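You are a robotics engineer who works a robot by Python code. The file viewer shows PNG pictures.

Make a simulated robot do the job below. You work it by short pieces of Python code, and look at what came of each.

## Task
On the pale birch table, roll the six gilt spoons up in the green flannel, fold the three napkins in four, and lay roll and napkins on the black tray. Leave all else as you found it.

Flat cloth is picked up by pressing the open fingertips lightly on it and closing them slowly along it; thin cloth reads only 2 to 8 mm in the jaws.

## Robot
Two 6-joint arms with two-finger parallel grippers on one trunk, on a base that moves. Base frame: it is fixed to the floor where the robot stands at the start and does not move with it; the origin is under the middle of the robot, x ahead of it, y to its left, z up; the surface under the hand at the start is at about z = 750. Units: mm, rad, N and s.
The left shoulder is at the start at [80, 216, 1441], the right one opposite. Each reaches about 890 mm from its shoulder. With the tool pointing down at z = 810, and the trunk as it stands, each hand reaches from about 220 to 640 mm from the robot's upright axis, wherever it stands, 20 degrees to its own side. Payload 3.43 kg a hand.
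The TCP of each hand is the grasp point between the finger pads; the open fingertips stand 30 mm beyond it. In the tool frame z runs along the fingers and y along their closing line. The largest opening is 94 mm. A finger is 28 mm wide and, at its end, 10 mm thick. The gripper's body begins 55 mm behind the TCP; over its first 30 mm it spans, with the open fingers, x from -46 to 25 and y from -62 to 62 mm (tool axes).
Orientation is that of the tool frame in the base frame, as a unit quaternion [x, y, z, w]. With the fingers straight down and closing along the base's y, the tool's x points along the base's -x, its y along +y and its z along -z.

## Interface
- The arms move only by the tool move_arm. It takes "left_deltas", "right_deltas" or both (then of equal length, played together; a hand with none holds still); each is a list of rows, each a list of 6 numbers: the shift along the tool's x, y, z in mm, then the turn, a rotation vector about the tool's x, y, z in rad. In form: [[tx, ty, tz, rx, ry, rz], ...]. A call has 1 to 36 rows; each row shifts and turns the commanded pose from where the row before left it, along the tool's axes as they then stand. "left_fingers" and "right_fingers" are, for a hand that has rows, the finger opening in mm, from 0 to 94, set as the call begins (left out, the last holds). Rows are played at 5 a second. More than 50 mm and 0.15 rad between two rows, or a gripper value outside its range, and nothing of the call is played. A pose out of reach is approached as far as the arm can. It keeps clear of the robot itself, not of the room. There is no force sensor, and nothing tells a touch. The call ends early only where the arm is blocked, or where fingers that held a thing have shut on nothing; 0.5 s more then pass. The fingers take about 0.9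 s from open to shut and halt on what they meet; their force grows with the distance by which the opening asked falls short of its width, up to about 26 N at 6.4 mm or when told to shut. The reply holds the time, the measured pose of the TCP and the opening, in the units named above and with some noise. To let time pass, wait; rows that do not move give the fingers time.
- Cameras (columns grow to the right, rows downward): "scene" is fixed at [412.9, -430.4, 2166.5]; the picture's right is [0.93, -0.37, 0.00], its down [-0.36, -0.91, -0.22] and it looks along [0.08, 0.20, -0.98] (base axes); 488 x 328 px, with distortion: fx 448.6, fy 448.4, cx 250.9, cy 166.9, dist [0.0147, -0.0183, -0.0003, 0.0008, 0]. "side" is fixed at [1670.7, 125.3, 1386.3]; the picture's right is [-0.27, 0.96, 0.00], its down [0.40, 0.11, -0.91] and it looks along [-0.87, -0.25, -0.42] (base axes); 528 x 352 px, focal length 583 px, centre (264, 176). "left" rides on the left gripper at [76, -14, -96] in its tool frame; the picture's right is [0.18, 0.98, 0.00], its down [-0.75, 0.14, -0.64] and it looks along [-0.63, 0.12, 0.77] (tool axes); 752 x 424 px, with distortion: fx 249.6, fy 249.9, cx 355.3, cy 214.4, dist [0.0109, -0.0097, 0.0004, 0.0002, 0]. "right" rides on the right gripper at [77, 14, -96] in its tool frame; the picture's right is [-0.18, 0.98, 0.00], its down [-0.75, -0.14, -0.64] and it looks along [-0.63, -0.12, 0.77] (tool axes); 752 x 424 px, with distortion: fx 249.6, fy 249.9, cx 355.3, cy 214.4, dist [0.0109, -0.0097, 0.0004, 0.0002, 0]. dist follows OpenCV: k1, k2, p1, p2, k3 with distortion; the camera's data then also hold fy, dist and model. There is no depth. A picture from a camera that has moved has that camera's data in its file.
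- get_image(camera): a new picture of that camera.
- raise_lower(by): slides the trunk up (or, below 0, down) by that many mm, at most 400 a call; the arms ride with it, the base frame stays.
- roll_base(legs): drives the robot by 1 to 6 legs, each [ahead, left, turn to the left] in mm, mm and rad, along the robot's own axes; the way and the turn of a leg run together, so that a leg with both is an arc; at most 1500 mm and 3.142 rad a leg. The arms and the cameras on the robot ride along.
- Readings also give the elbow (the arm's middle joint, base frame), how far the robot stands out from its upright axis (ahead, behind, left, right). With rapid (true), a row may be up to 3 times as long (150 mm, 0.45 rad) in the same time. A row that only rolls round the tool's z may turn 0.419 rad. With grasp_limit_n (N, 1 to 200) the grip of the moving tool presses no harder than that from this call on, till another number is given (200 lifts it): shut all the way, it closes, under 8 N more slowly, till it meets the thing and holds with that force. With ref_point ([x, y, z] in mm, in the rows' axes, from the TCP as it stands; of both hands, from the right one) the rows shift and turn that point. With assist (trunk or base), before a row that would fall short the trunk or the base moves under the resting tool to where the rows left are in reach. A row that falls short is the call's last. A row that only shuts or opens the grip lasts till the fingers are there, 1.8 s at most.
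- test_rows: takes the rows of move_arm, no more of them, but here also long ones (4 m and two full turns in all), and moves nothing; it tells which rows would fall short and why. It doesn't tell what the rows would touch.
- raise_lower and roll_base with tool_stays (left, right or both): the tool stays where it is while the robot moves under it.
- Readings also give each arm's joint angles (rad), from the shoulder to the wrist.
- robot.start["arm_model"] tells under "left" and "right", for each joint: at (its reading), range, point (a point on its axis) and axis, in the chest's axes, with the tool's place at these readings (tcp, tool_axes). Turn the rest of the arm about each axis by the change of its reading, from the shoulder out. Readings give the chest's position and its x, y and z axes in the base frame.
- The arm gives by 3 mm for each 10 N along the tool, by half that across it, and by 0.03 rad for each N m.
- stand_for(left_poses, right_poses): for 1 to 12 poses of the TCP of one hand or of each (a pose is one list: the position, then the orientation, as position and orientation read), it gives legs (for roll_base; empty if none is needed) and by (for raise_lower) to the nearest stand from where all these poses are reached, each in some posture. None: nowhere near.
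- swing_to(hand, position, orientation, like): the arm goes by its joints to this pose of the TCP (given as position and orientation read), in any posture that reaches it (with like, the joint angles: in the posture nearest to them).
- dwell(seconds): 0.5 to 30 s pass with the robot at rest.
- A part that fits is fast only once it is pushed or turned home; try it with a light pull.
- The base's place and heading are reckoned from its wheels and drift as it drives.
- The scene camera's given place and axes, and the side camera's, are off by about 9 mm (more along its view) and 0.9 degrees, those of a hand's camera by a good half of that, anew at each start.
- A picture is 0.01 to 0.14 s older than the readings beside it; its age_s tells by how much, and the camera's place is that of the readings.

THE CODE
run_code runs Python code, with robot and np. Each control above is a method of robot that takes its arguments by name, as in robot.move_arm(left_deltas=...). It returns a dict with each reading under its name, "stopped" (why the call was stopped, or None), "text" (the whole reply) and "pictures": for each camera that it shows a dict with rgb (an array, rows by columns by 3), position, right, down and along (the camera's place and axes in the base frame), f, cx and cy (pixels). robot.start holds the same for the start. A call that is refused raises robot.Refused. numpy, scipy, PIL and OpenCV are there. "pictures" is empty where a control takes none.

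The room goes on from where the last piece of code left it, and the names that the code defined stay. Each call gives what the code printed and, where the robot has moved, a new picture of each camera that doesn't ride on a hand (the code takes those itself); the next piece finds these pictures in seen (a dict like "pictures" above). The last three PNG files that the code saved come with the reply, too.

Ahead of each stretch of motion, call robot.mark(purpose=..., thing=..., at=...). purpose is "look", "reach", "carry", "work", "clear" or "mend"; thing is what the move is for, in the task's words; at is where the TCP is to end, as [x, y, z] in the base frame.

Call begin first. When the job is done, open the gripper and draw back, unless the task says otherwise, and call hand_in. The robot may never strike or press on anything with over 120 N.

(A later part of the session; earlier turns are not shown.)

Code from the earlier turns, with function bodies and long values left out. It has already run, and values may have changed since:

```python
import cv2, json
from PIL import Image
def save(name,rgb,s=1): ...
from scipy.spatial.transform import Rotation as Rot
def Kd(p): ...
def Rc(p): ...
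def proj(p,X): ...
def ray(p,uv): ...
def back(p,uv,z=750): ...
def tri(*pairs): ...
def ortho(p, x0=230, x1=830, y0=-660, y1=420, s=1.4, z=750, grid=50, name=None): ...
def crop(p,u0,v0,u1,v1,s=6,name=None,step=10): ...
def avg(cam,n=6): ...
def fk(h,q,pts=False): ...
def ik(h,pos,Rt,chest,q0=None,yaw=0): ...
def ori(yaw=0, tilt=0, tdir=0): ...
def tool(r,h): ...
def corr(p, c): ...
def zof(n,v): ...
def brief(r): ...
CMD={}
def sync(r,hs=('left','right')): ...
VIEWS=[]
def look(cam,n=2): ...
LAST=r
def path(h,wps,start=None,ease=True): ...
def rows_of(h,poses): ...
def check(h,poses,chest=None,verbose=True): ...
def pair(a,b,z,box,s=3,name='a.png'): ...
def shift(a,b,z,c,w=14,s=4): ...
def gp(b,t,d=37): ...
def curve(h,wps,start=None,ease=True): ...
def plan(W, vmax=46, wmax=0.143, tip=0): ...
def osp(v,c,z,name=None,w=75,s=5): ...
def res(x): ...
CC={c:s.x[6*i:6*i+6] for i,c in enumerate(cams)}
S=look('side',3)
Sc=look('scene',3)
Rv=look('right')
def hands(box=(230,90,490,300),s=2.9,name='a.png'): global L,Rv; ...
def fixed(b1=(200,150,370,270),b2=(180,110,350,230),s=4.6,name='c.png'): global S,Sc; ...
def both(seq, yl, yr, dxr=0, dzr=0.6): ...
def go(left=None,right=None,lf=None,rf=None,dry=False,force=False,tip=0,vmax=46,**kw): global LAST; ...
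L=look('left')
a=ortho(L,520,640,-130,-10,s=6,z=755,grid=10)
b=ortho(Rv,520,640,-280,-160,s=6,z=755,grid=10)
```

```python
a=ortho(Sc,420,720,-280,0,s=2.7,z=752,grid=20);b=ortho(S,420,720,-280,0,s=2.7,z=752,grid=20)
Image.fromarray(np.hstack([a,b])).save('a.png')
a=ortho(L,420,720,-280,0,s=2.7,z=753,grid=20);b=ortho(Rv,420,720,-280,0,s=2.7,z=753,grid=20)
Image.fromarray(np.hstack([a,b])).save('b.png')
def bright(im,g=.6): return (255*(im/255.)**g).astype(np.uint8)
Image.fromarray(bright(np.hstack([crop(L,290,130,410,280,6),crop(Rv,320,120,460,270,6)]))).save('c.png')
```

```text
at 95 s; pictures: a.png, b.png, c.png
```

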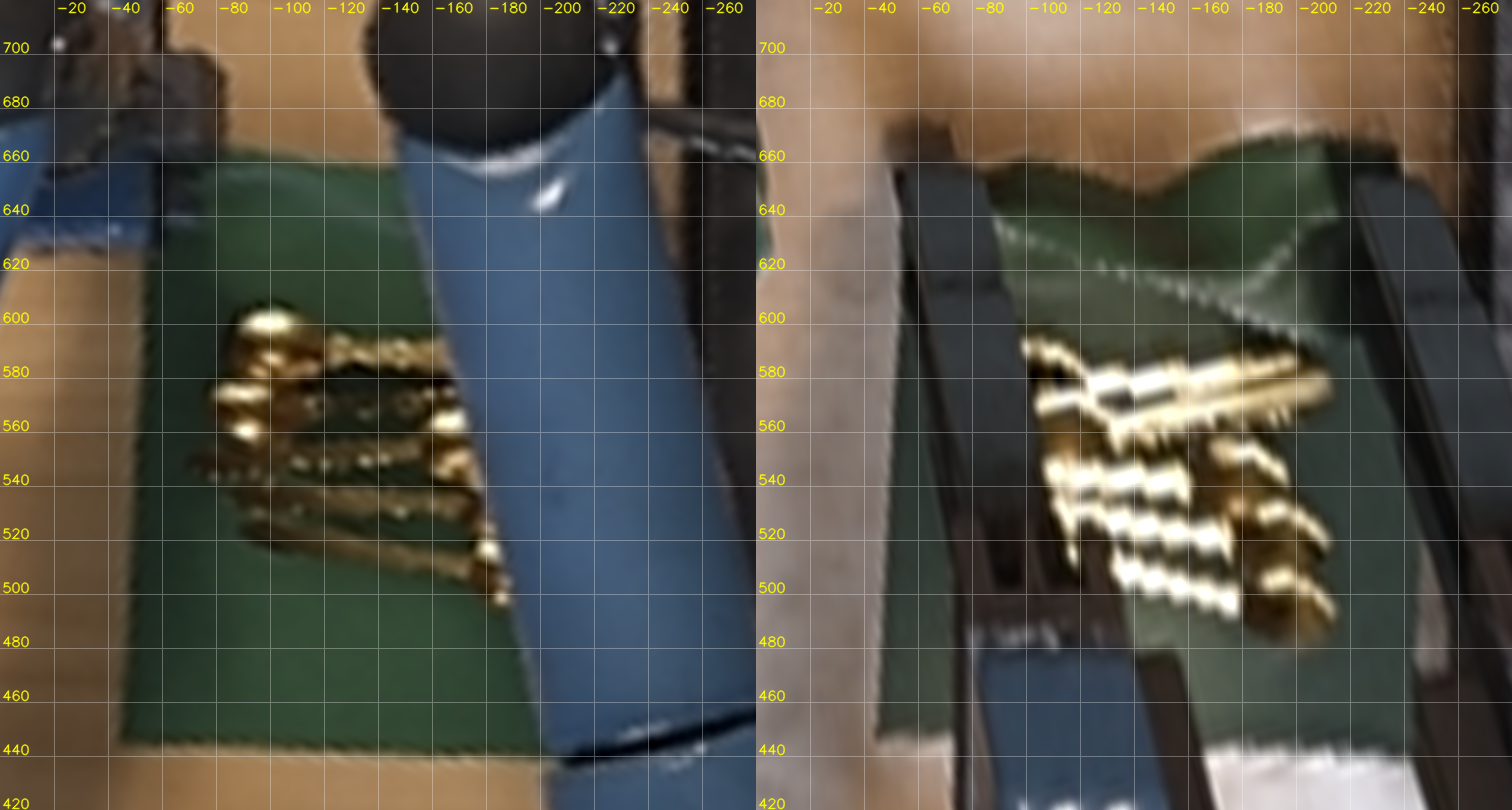

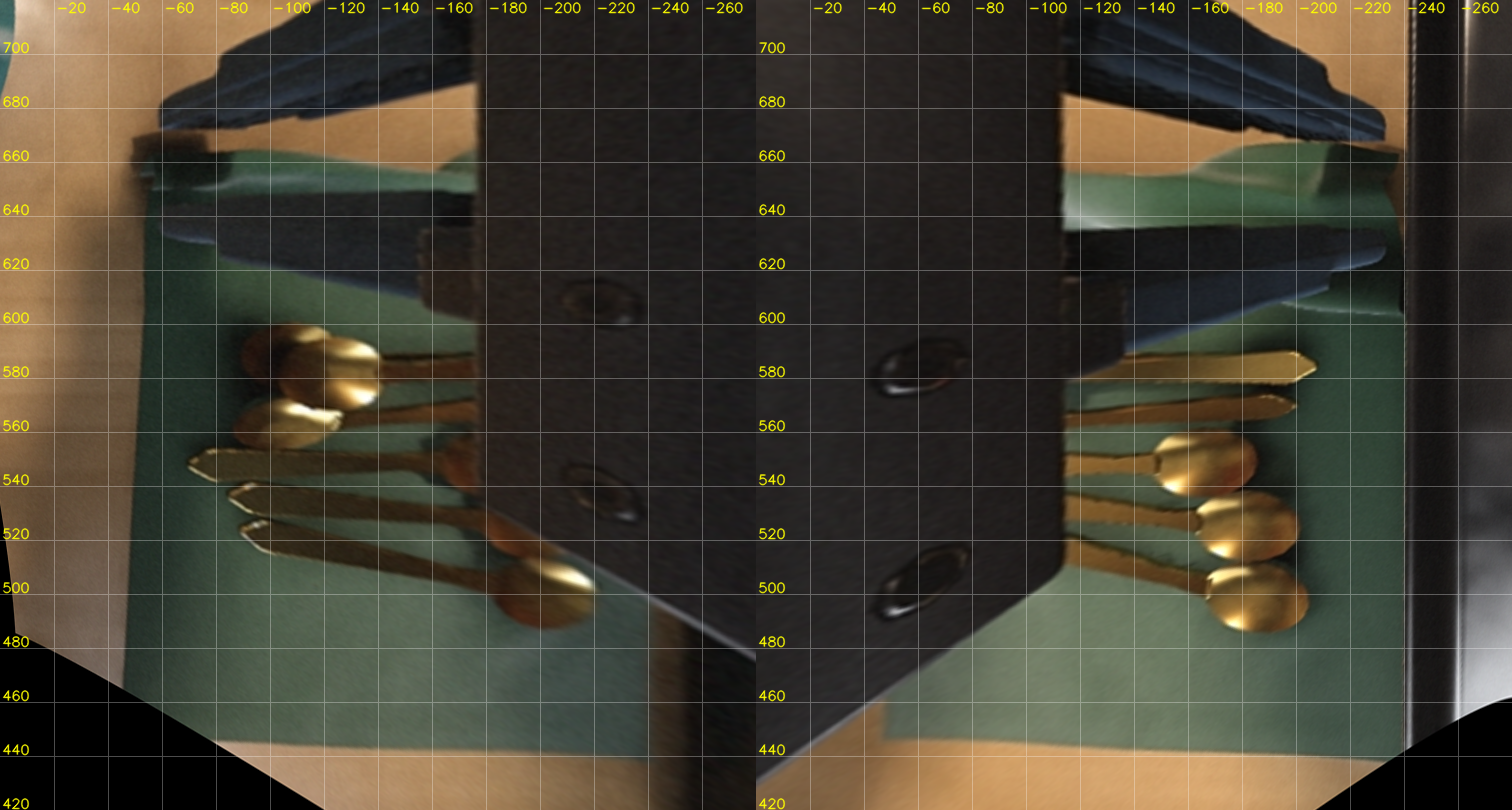

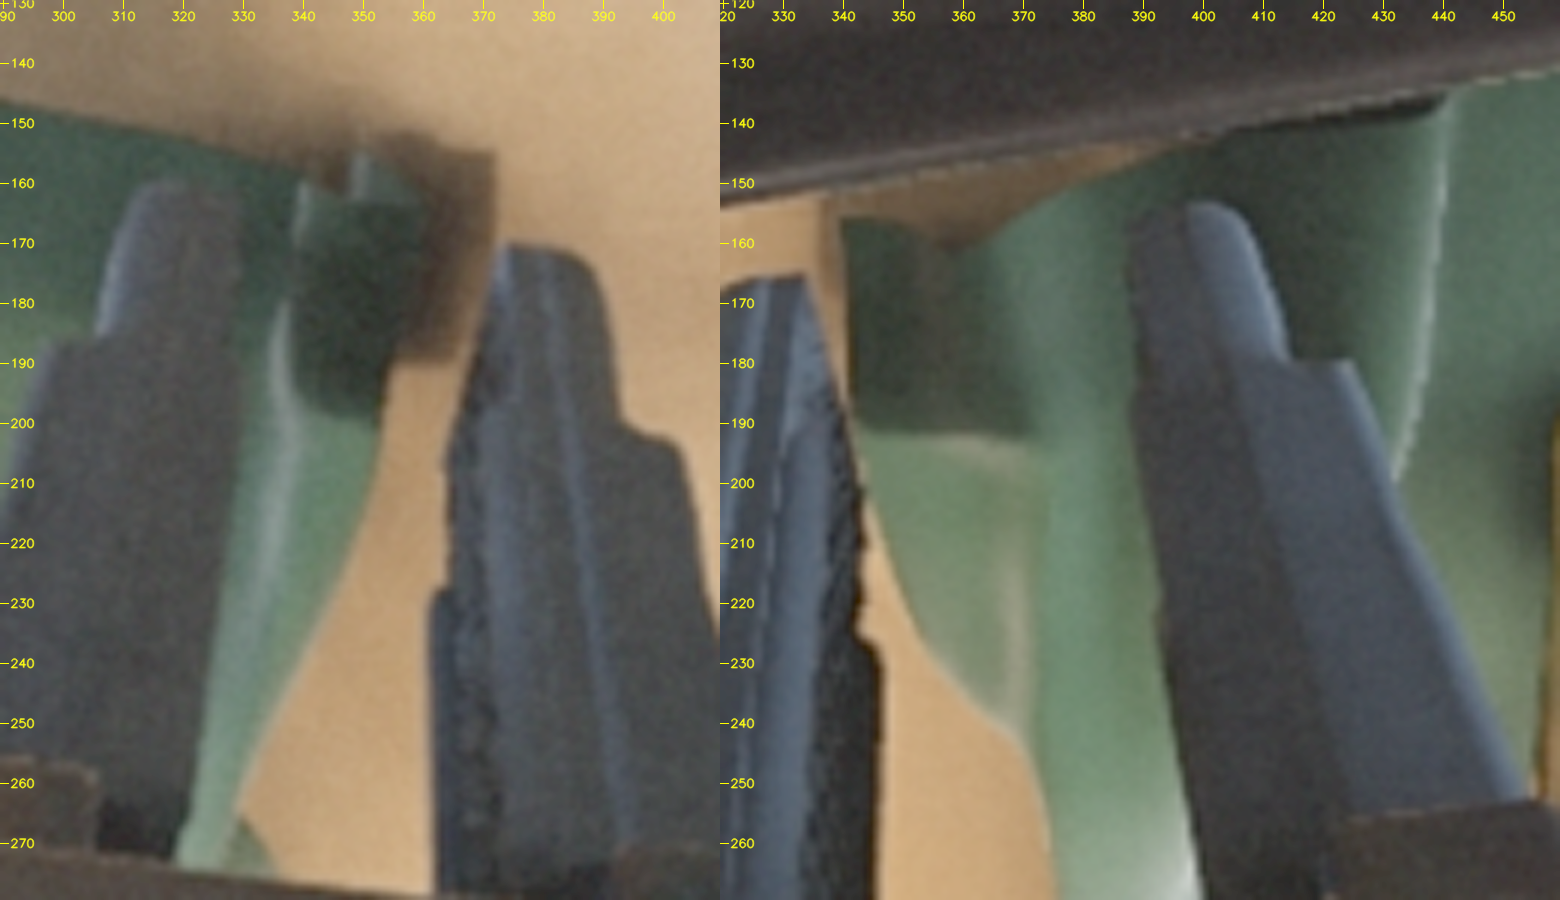

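```python
robot.mark(purpose='mend',thing='gilt spoons',at=[511,-159,803])
go(left=[([645,-55,818],None,3),([540,-10,826],None,5),([480,-5,824],None,3)],
   right=[([645,-225,815],None,3),([560,-185,820],ori(85),5),([511,-159,803],ori(81),4)],rf=14)
Rv=look('right',3);save('b.png',Rv['rgb'],2)
ortho(Rv,470,620,-230,-60,s=7,z=758.5,grid=10,name='a.png');fixed()
```

```text
left rows 12 max step 27 turn 0.000 ik err 0.2 margin 0.15 dq 0.10 elbow z 977 [-0.42 -0.21  2.06 -0.   -1.84 -1.15]
right rows 12 max step 23 turn 0.023 ik err 0.1 margin 0.18 dq 0.07 elbow z 977 [-0.53 -0.08  1.86  0.   -1.78 -0.88]
t=98.0 stop=None | l [480.0, -5.0, 824.5] gap 24.2 err [0.0, 0.0, 0.5] 0.000 | r [510.3, -159.4, 802.3] gap 14.2 err [-0.7, -0.4, -0.7] 0.006
at 98 s; pictures: scene, side, b.png, a.png, c.png
```

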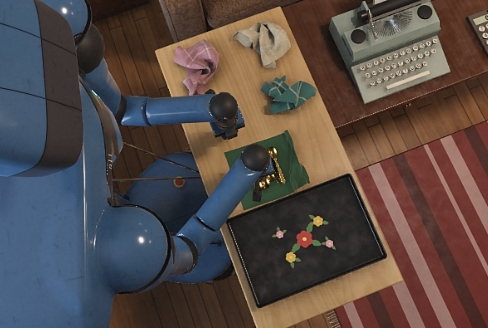

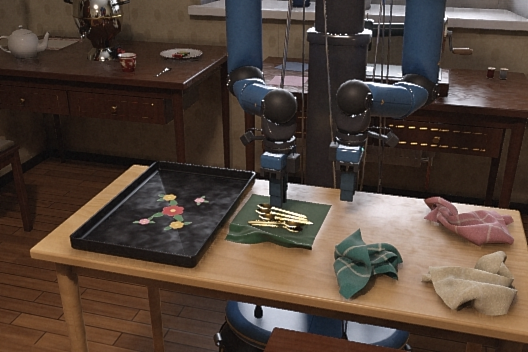

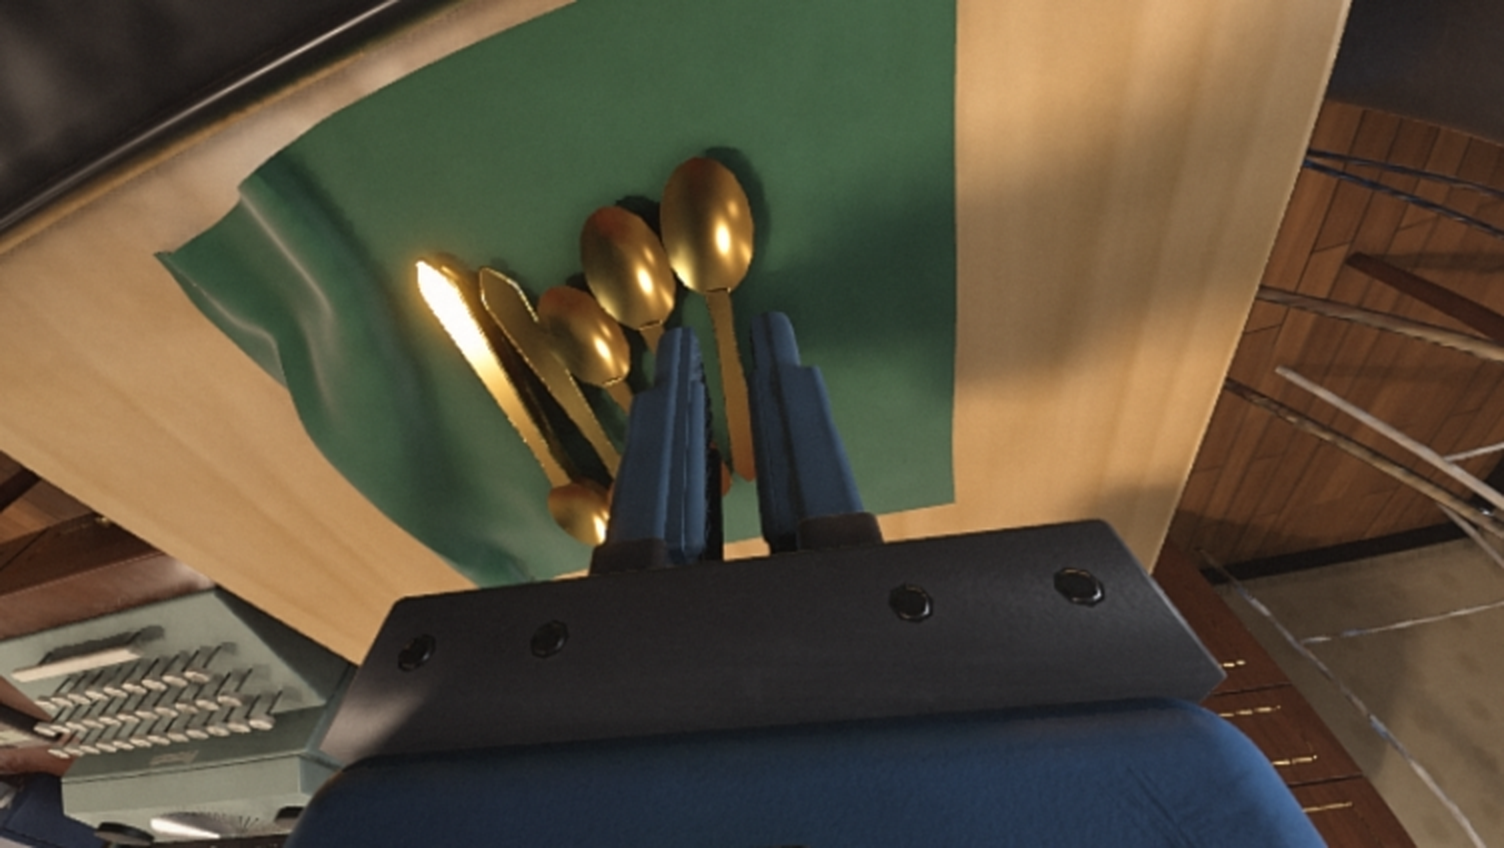

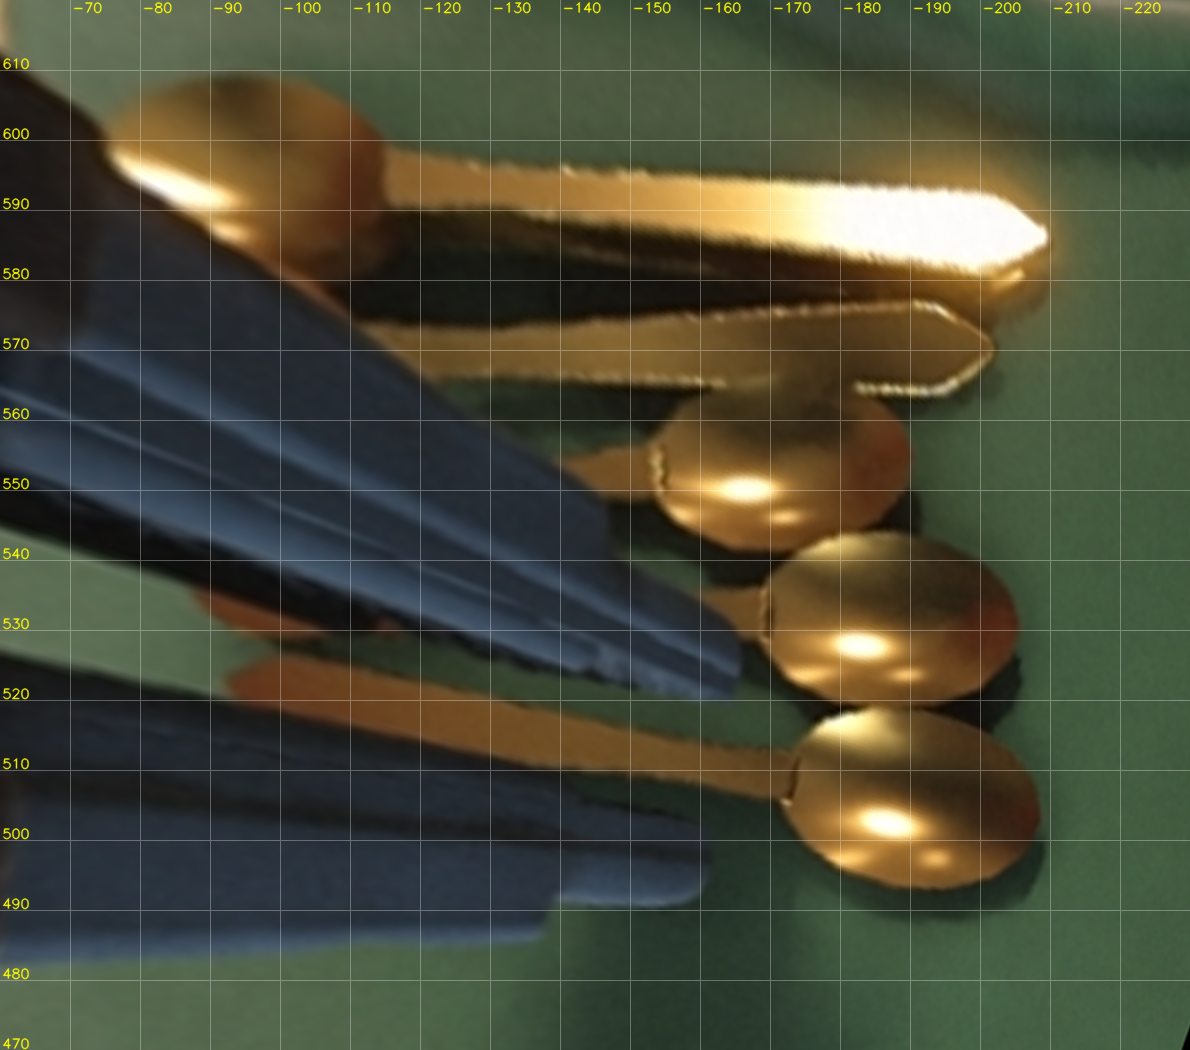

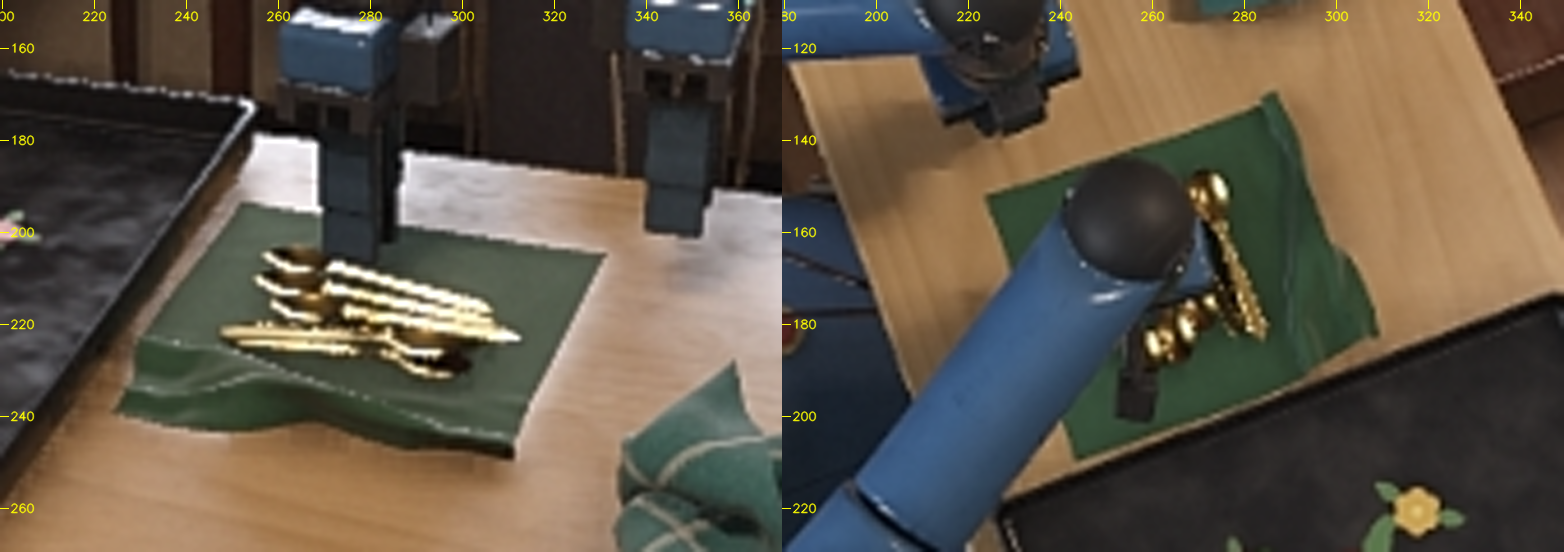

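```python
go(right=[([510.9,-156,791],ori(82),2),([510.9,-156,783.8],None,3)])
z=LAST['right_position'][2]
if z<784.6:
    go(rf=0,grasp_limit_n=200)
Rv=look('right',3);save('b.png',Rv['rgb'],2)
```

```text
t=99.2 stop=None | l [479.2, -5.2, 824.6] gap 24.2 err [-0.8, -0.2, 0.6] 0.000 | r [510.1, -156.0, 788.3] gap 14.0 err [-0.8, 0.0, 4.5] 0.011
at 99 s; pictures: scene, side, b.png
```

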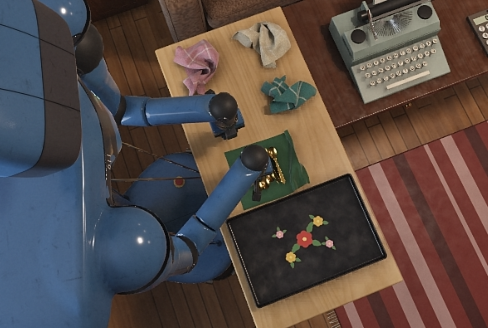

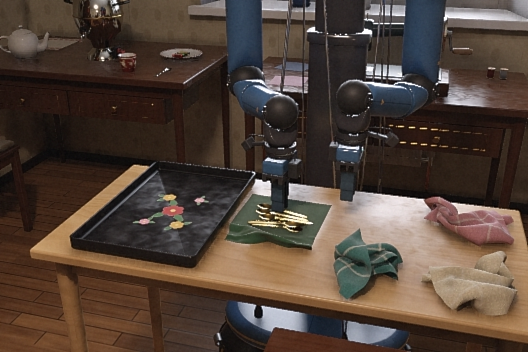

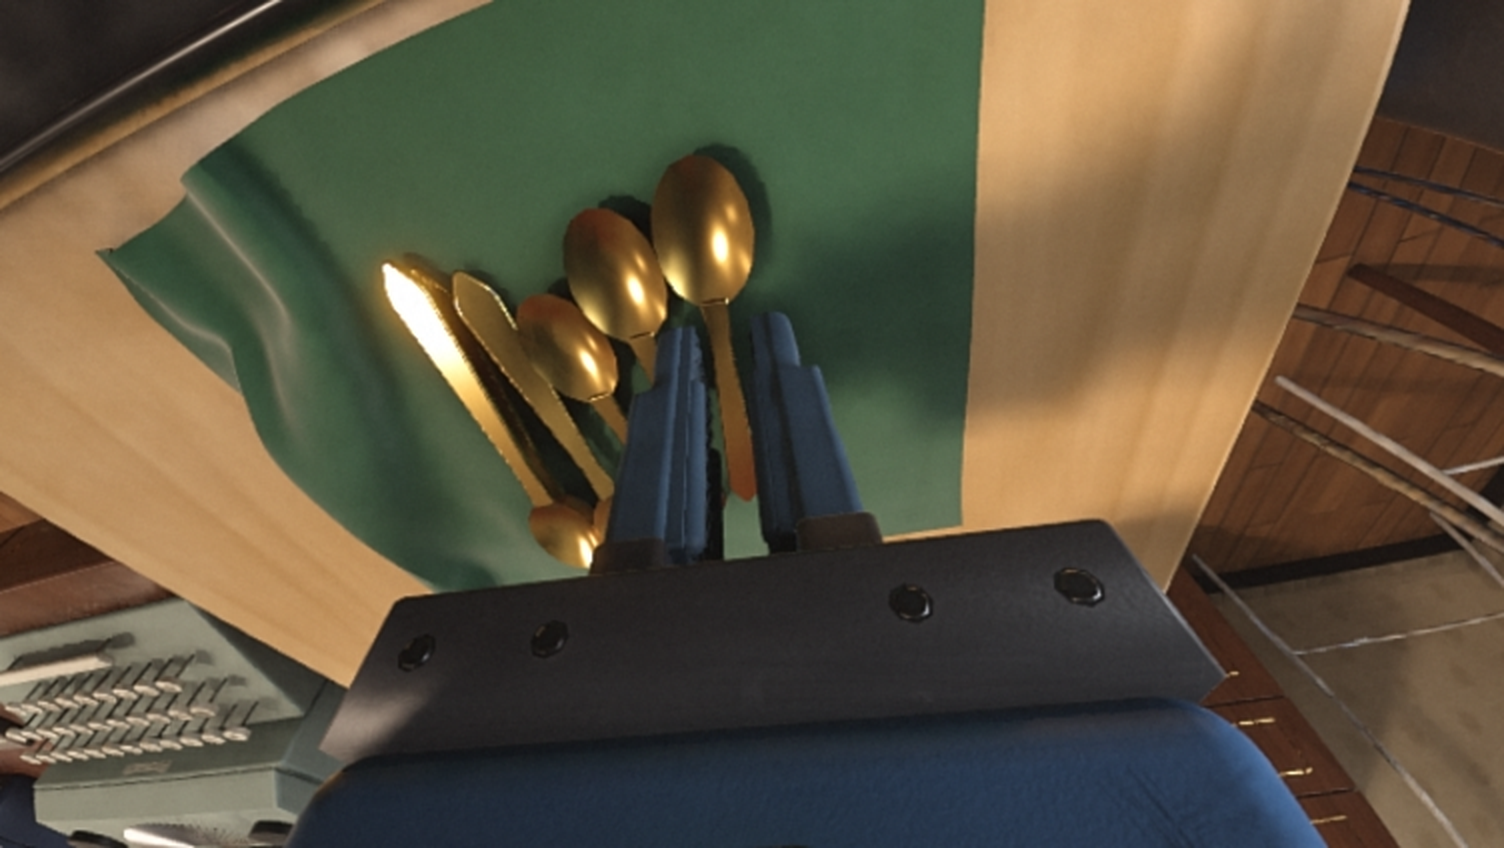

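```python
def mark_fingers(im,x1,y1,s,h,pose=None,gap=None):
    p,R=pose or tool(LAST,h);g=(LAST[h+'_finger_gap'] if gap is None else gap)/2
    for sg in (-1,1):
        q=np.array([[-14,sg*g,30],[14,sg*g,30],[14,sg*(g+10),30],[-14,sg*(g+10),30]])@R.T+p
        cv2.polylines(im,[np.int32([[(y1-a[1])*s,(x1-a[0])*s] for a in q])],True,(255,0,255),1)
    return im
Rp=corr(VIEWS[[i for i,v in enumerate(VIEWS) if v['cam']=='right'][-2]],CC['right'])
a=mark_fingers(ortho(Rv,485,565,-205,-115,s=8.5,z=758.3,grid=10),565,-115,8.5,'right')
b=mark_fingers(ortho(Rp,485,565,-205,-115,s=8.5,z=758.3,grid=10),565,-115,8.5,'right')
Image.fromarray(np.hstack([a,b])).save('a.png');print(Rot.from_matrix(tool(LAST,'right')[1]@CMD['right'][1].T).as_rotvec())
```

```text
[ 0.0035434  -0.01017607 -0.00198051]
at 99 s; pictures: a.png
```

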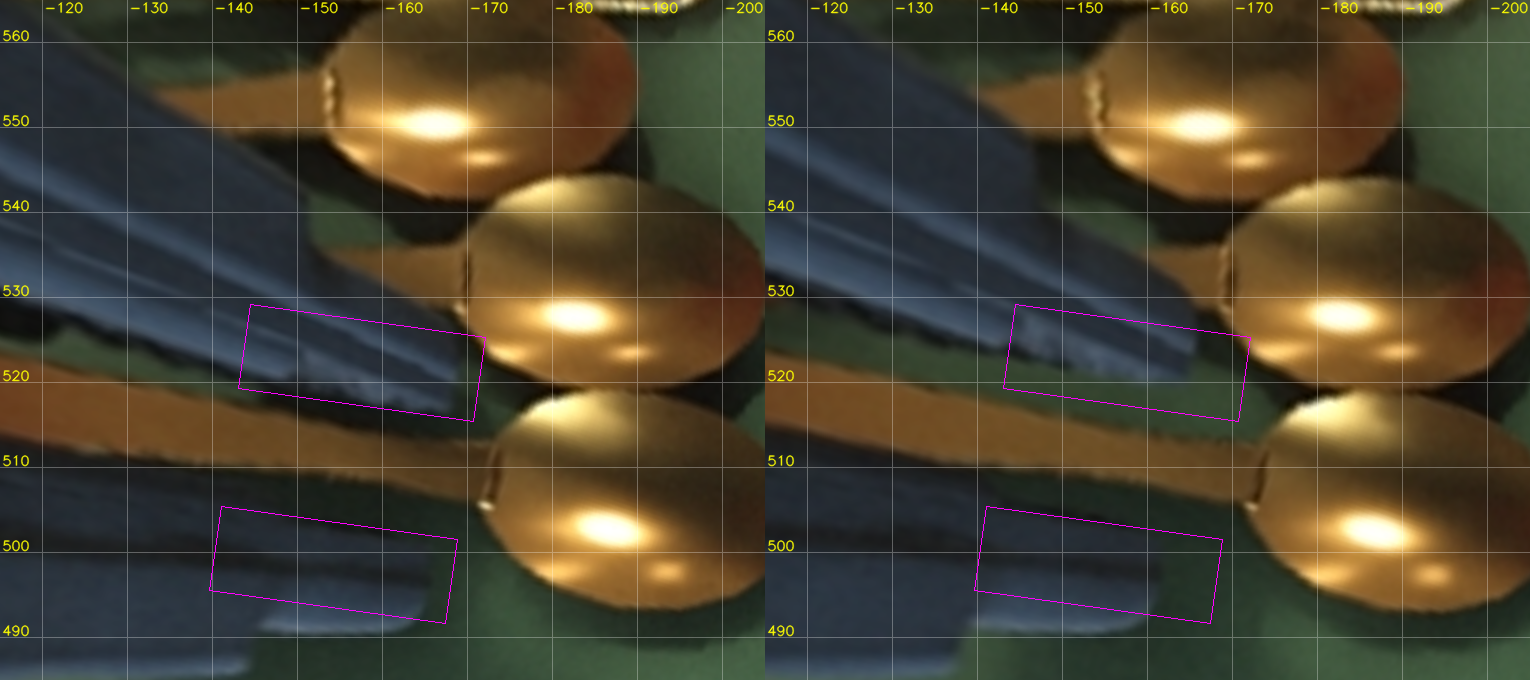

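```python
def at_pt(P,R,off): return np.array(P,float)-R@np.array(off,float)
Rt=ori(83,18,83)
go(right=[(at_pt([510,-166,761.5],Rt,[14,0,30]),Rt,3),(at_pt([510.2,-165,753.3],Rt,[14,0,30]),Rt,3)])
e=np.array(LAST['right_position'])-CMD['right'][0]
if e[2]<1:
    go(rf=0,grasp_limit_n=200)
Rv=look('right',3);save('b.png',Rv['rgb'],2)
```

```text
right rows 7 max step 5 turn 0.123 ik err 0.1 margin 0.32 dq 0.11 elbow z 977 [-0.35 -0.18  1.87  0.28 -1.55 -1.08]
t=101.0 stop=None | l [480.1, -5.0, 824.4] gap 24.2 err [0.1, 0.0, 0.4] 0.000 | r [509.8, -161.5, 785.4] gap 14.2 err [-0.9, -0.5, -0.8] 0.004
t=101.7 stop=None | l [480.0, -5.0, 824.4] gap 24.2 err [0.0, 0.0, 0.4] 0.000 | r [510.0, -161.5, 786.3] gap 8.5 err [-0.7, -0.5, 0.1] 0.004
at 102 s; pictures: scene, side, b.png
```

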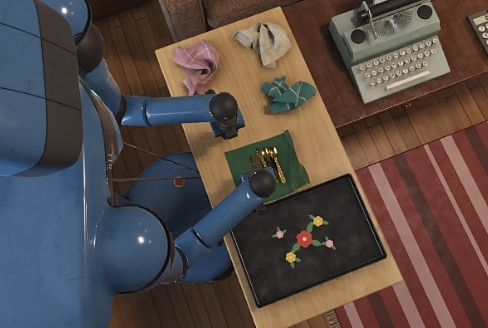

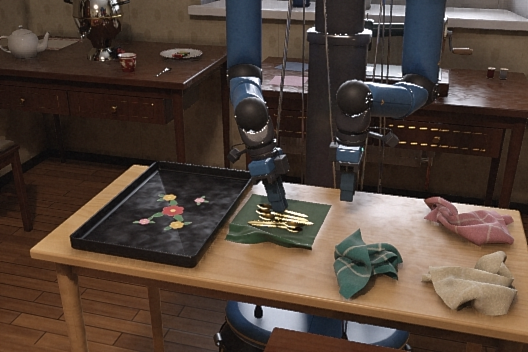

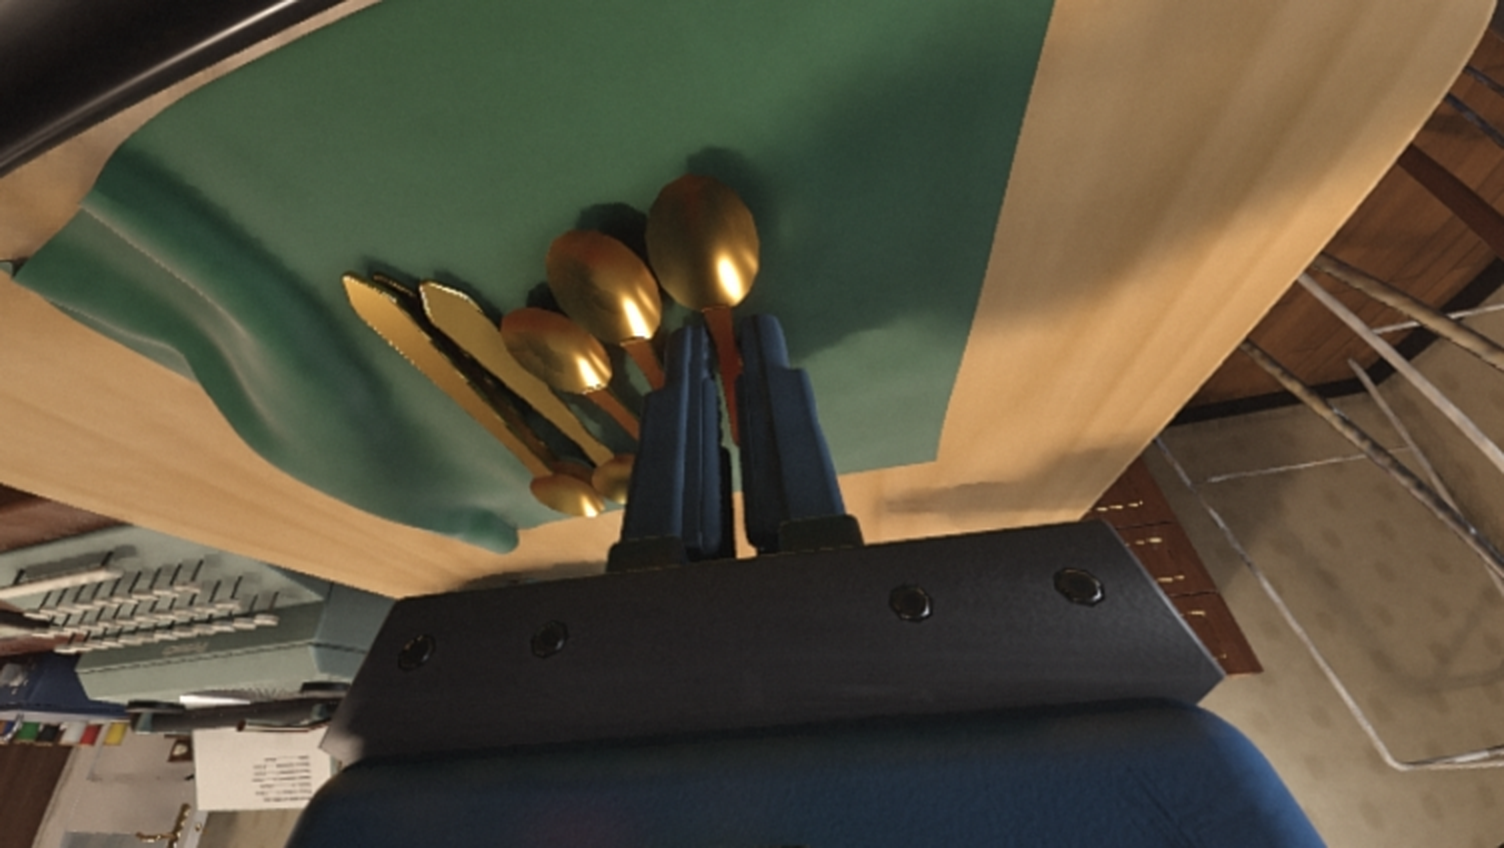

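```python
Rt2=ori(87,18,87)
go(right=[(at_pt([510,-165,768],Rt,[14,0,30]),Rt,3),(at_pt([533,-161.5,769],Rt2,[14,0,30]),Rt2,3),(at_pt([533,-161.5,762.5],Rt2,[14,0,30]),Rt2,2)])
go(rf=18)
go(right=[(at_pt([535,-163,785],Rt2,[14,0,30]),Rt2,3)])
go(right=[([560,-144,812],ori(89),5)],rf=90)
Rv=look('right',3);save('b.png',Rv['rgb'],2)
mark=mark_fingers(ortho(Rv,490,630,-230,-60,s=7,z=762,grid=10),630,-60,7,'right');save('a.png',mark);fixed()
```

```text
right rows 8 max step 11 turn 0.034 ik err 0.1 margin 0.38 dq 0.04 elbow z 977 [-0.33 -0.11  1.84  0.29 -1.61 -1.16]
t=103.7 stop=None | l [480.1, -5.0, 824.3] gap 24.2 err [0.1, 0.0, 0.3] 0.000 | r [532.5, -157.6, 795.0] gap 8.5 err [-0.7, -0.1, -0.4] 0.004
t=104.4 stop=None | l [480.1, -5.0, 824.3] gap 24.2 err [0.1, 0.0, 0.3] 0.000 | r [532.6, -157.6, 794.7] gap 18.5 err [-0.6, -0.1, -0.7] 0.004
t=105.5 stop=None | l [480.1, -5.0, 824.3] gap 24.2 err [0.1, 0.0, 0.3] 0.000 | r [534.4, -159.1, 818.0] gap 18.5 err [-0.8, -0.1, 0.1] 0.005
t=106.7 stop=None | l [480.2, -4.9, 824.3] gap 24.2 err [0.2, 0.1, 0.3] 0.003 | r [559.3, -144.1, 811.3] gap 89.8 err [-0.7, -0.1, -0.7] 0.000
at 107 s; pictures: scene, side, b.png, a.png, c.png
```

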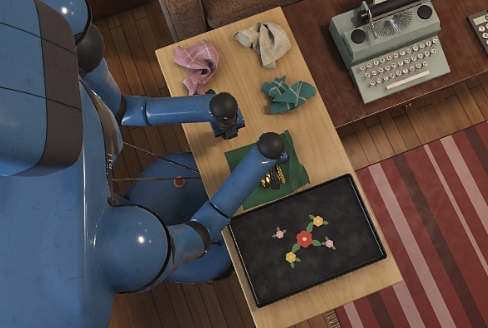

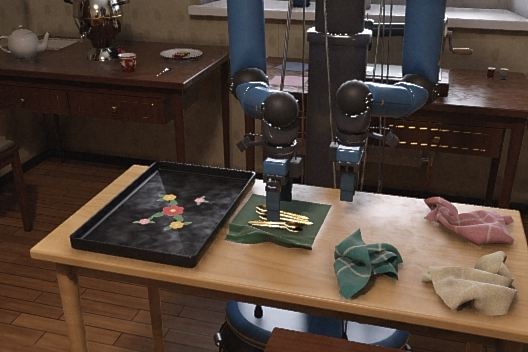

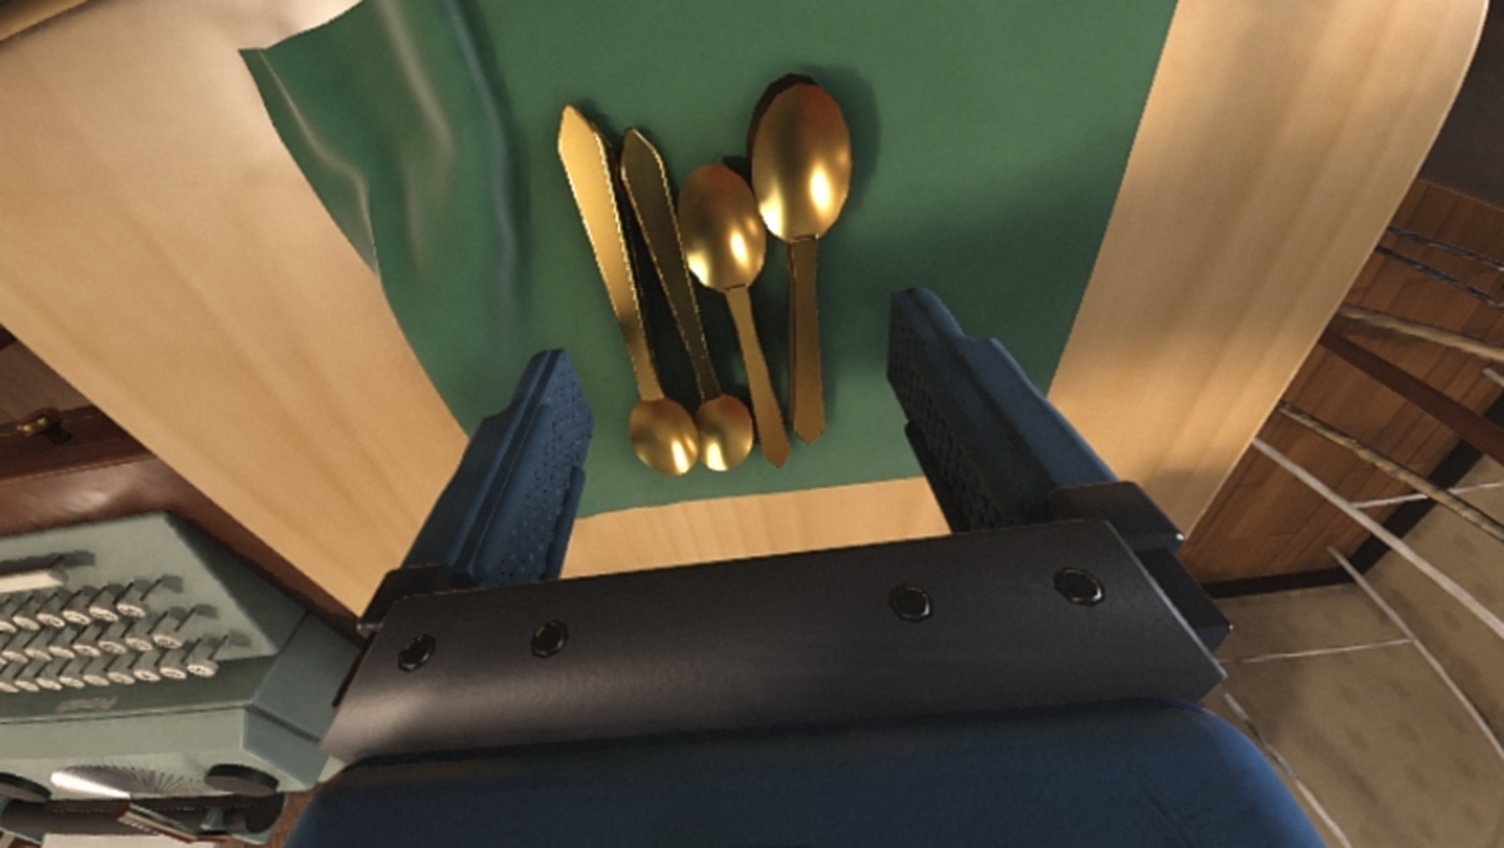

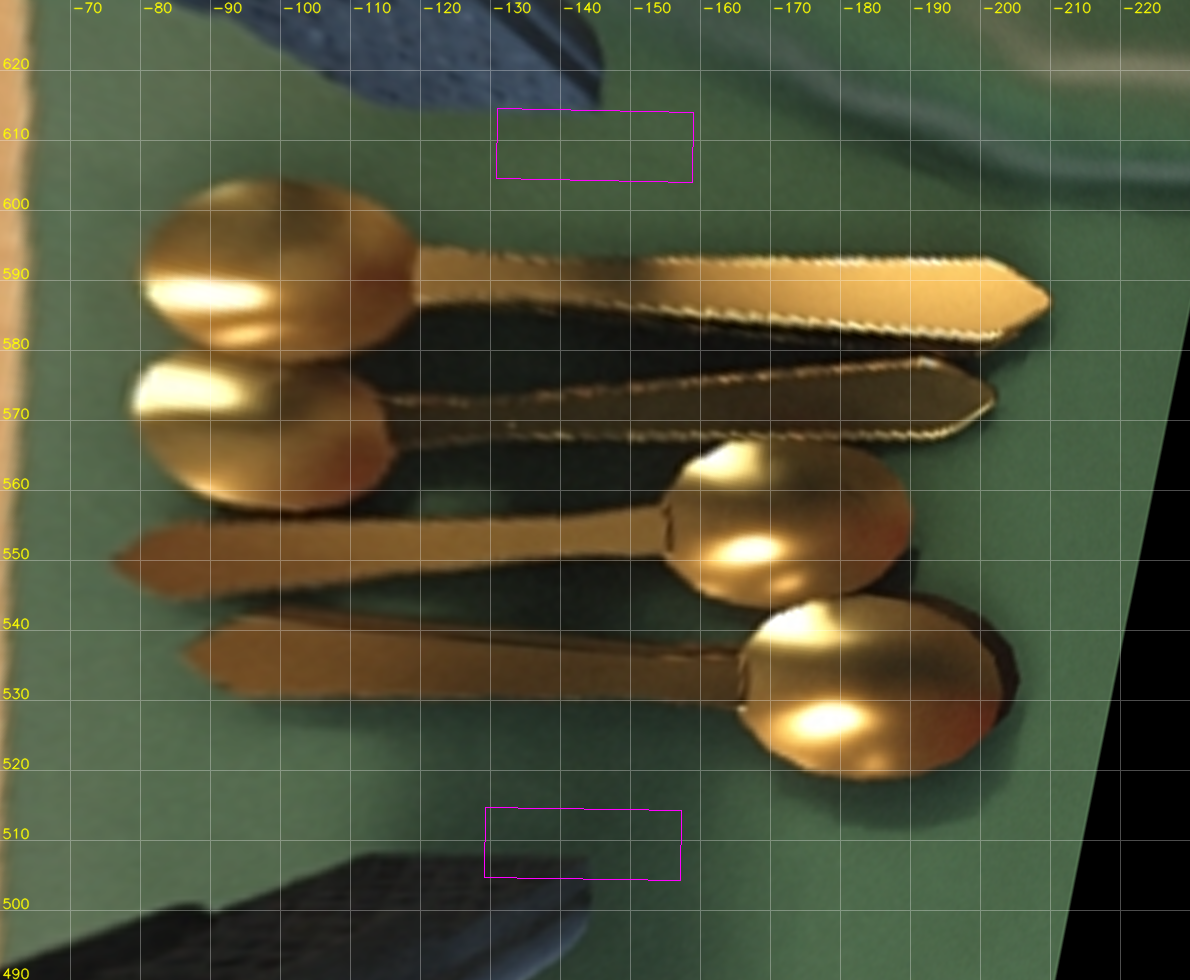

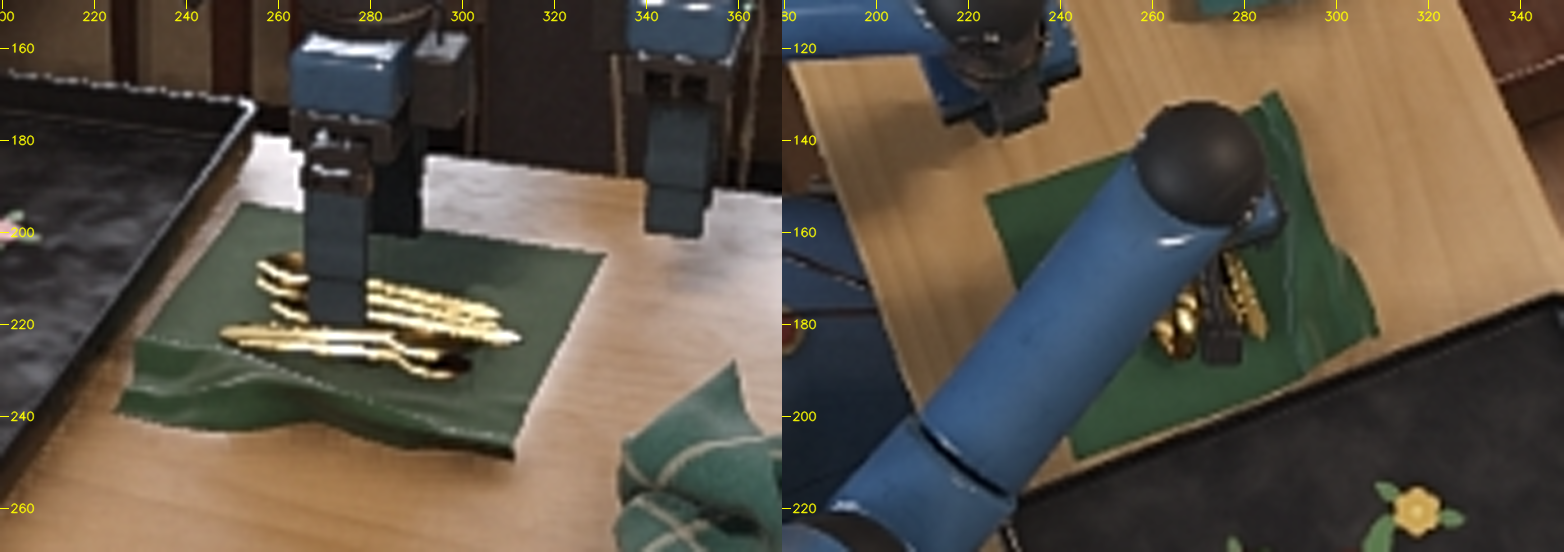

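```python
go(right=[([558,-141,790],None,2),([558,-141,783.8],None,2)])
go(rf=28,grasp_limit_n=7.5)
Rv=look('right',3);save('b.png',Rv['rgb'],2)
mark=mark_fingers(ortho(Rv,490,630,-230,-60,s=7,z=762,grid=10),630,-60,7,'right');save('a.png',mark);fixed()
```

```text
t=107.8 stop=None | l [480.1, -5.0, 824.3] gap 24.2 err [0.1, 0.0, 0.3] 0.000 | r [557.4, -141.0, 783.3] gap 89.8 err [-0.6, 0.0, -0.5] 0.003
t=113.0 stop=None | l [480.0, -5.0, 824.3] gap 24.2 err [0.0, 0.0, 0.3] 0.000 | r [557.0, -141.0, 783.1] gap 42.2 err [-1.0, 0.0, -0.7] 0.003
at 114 s; pictures: scene, side, b.png, a.png, c.png
```

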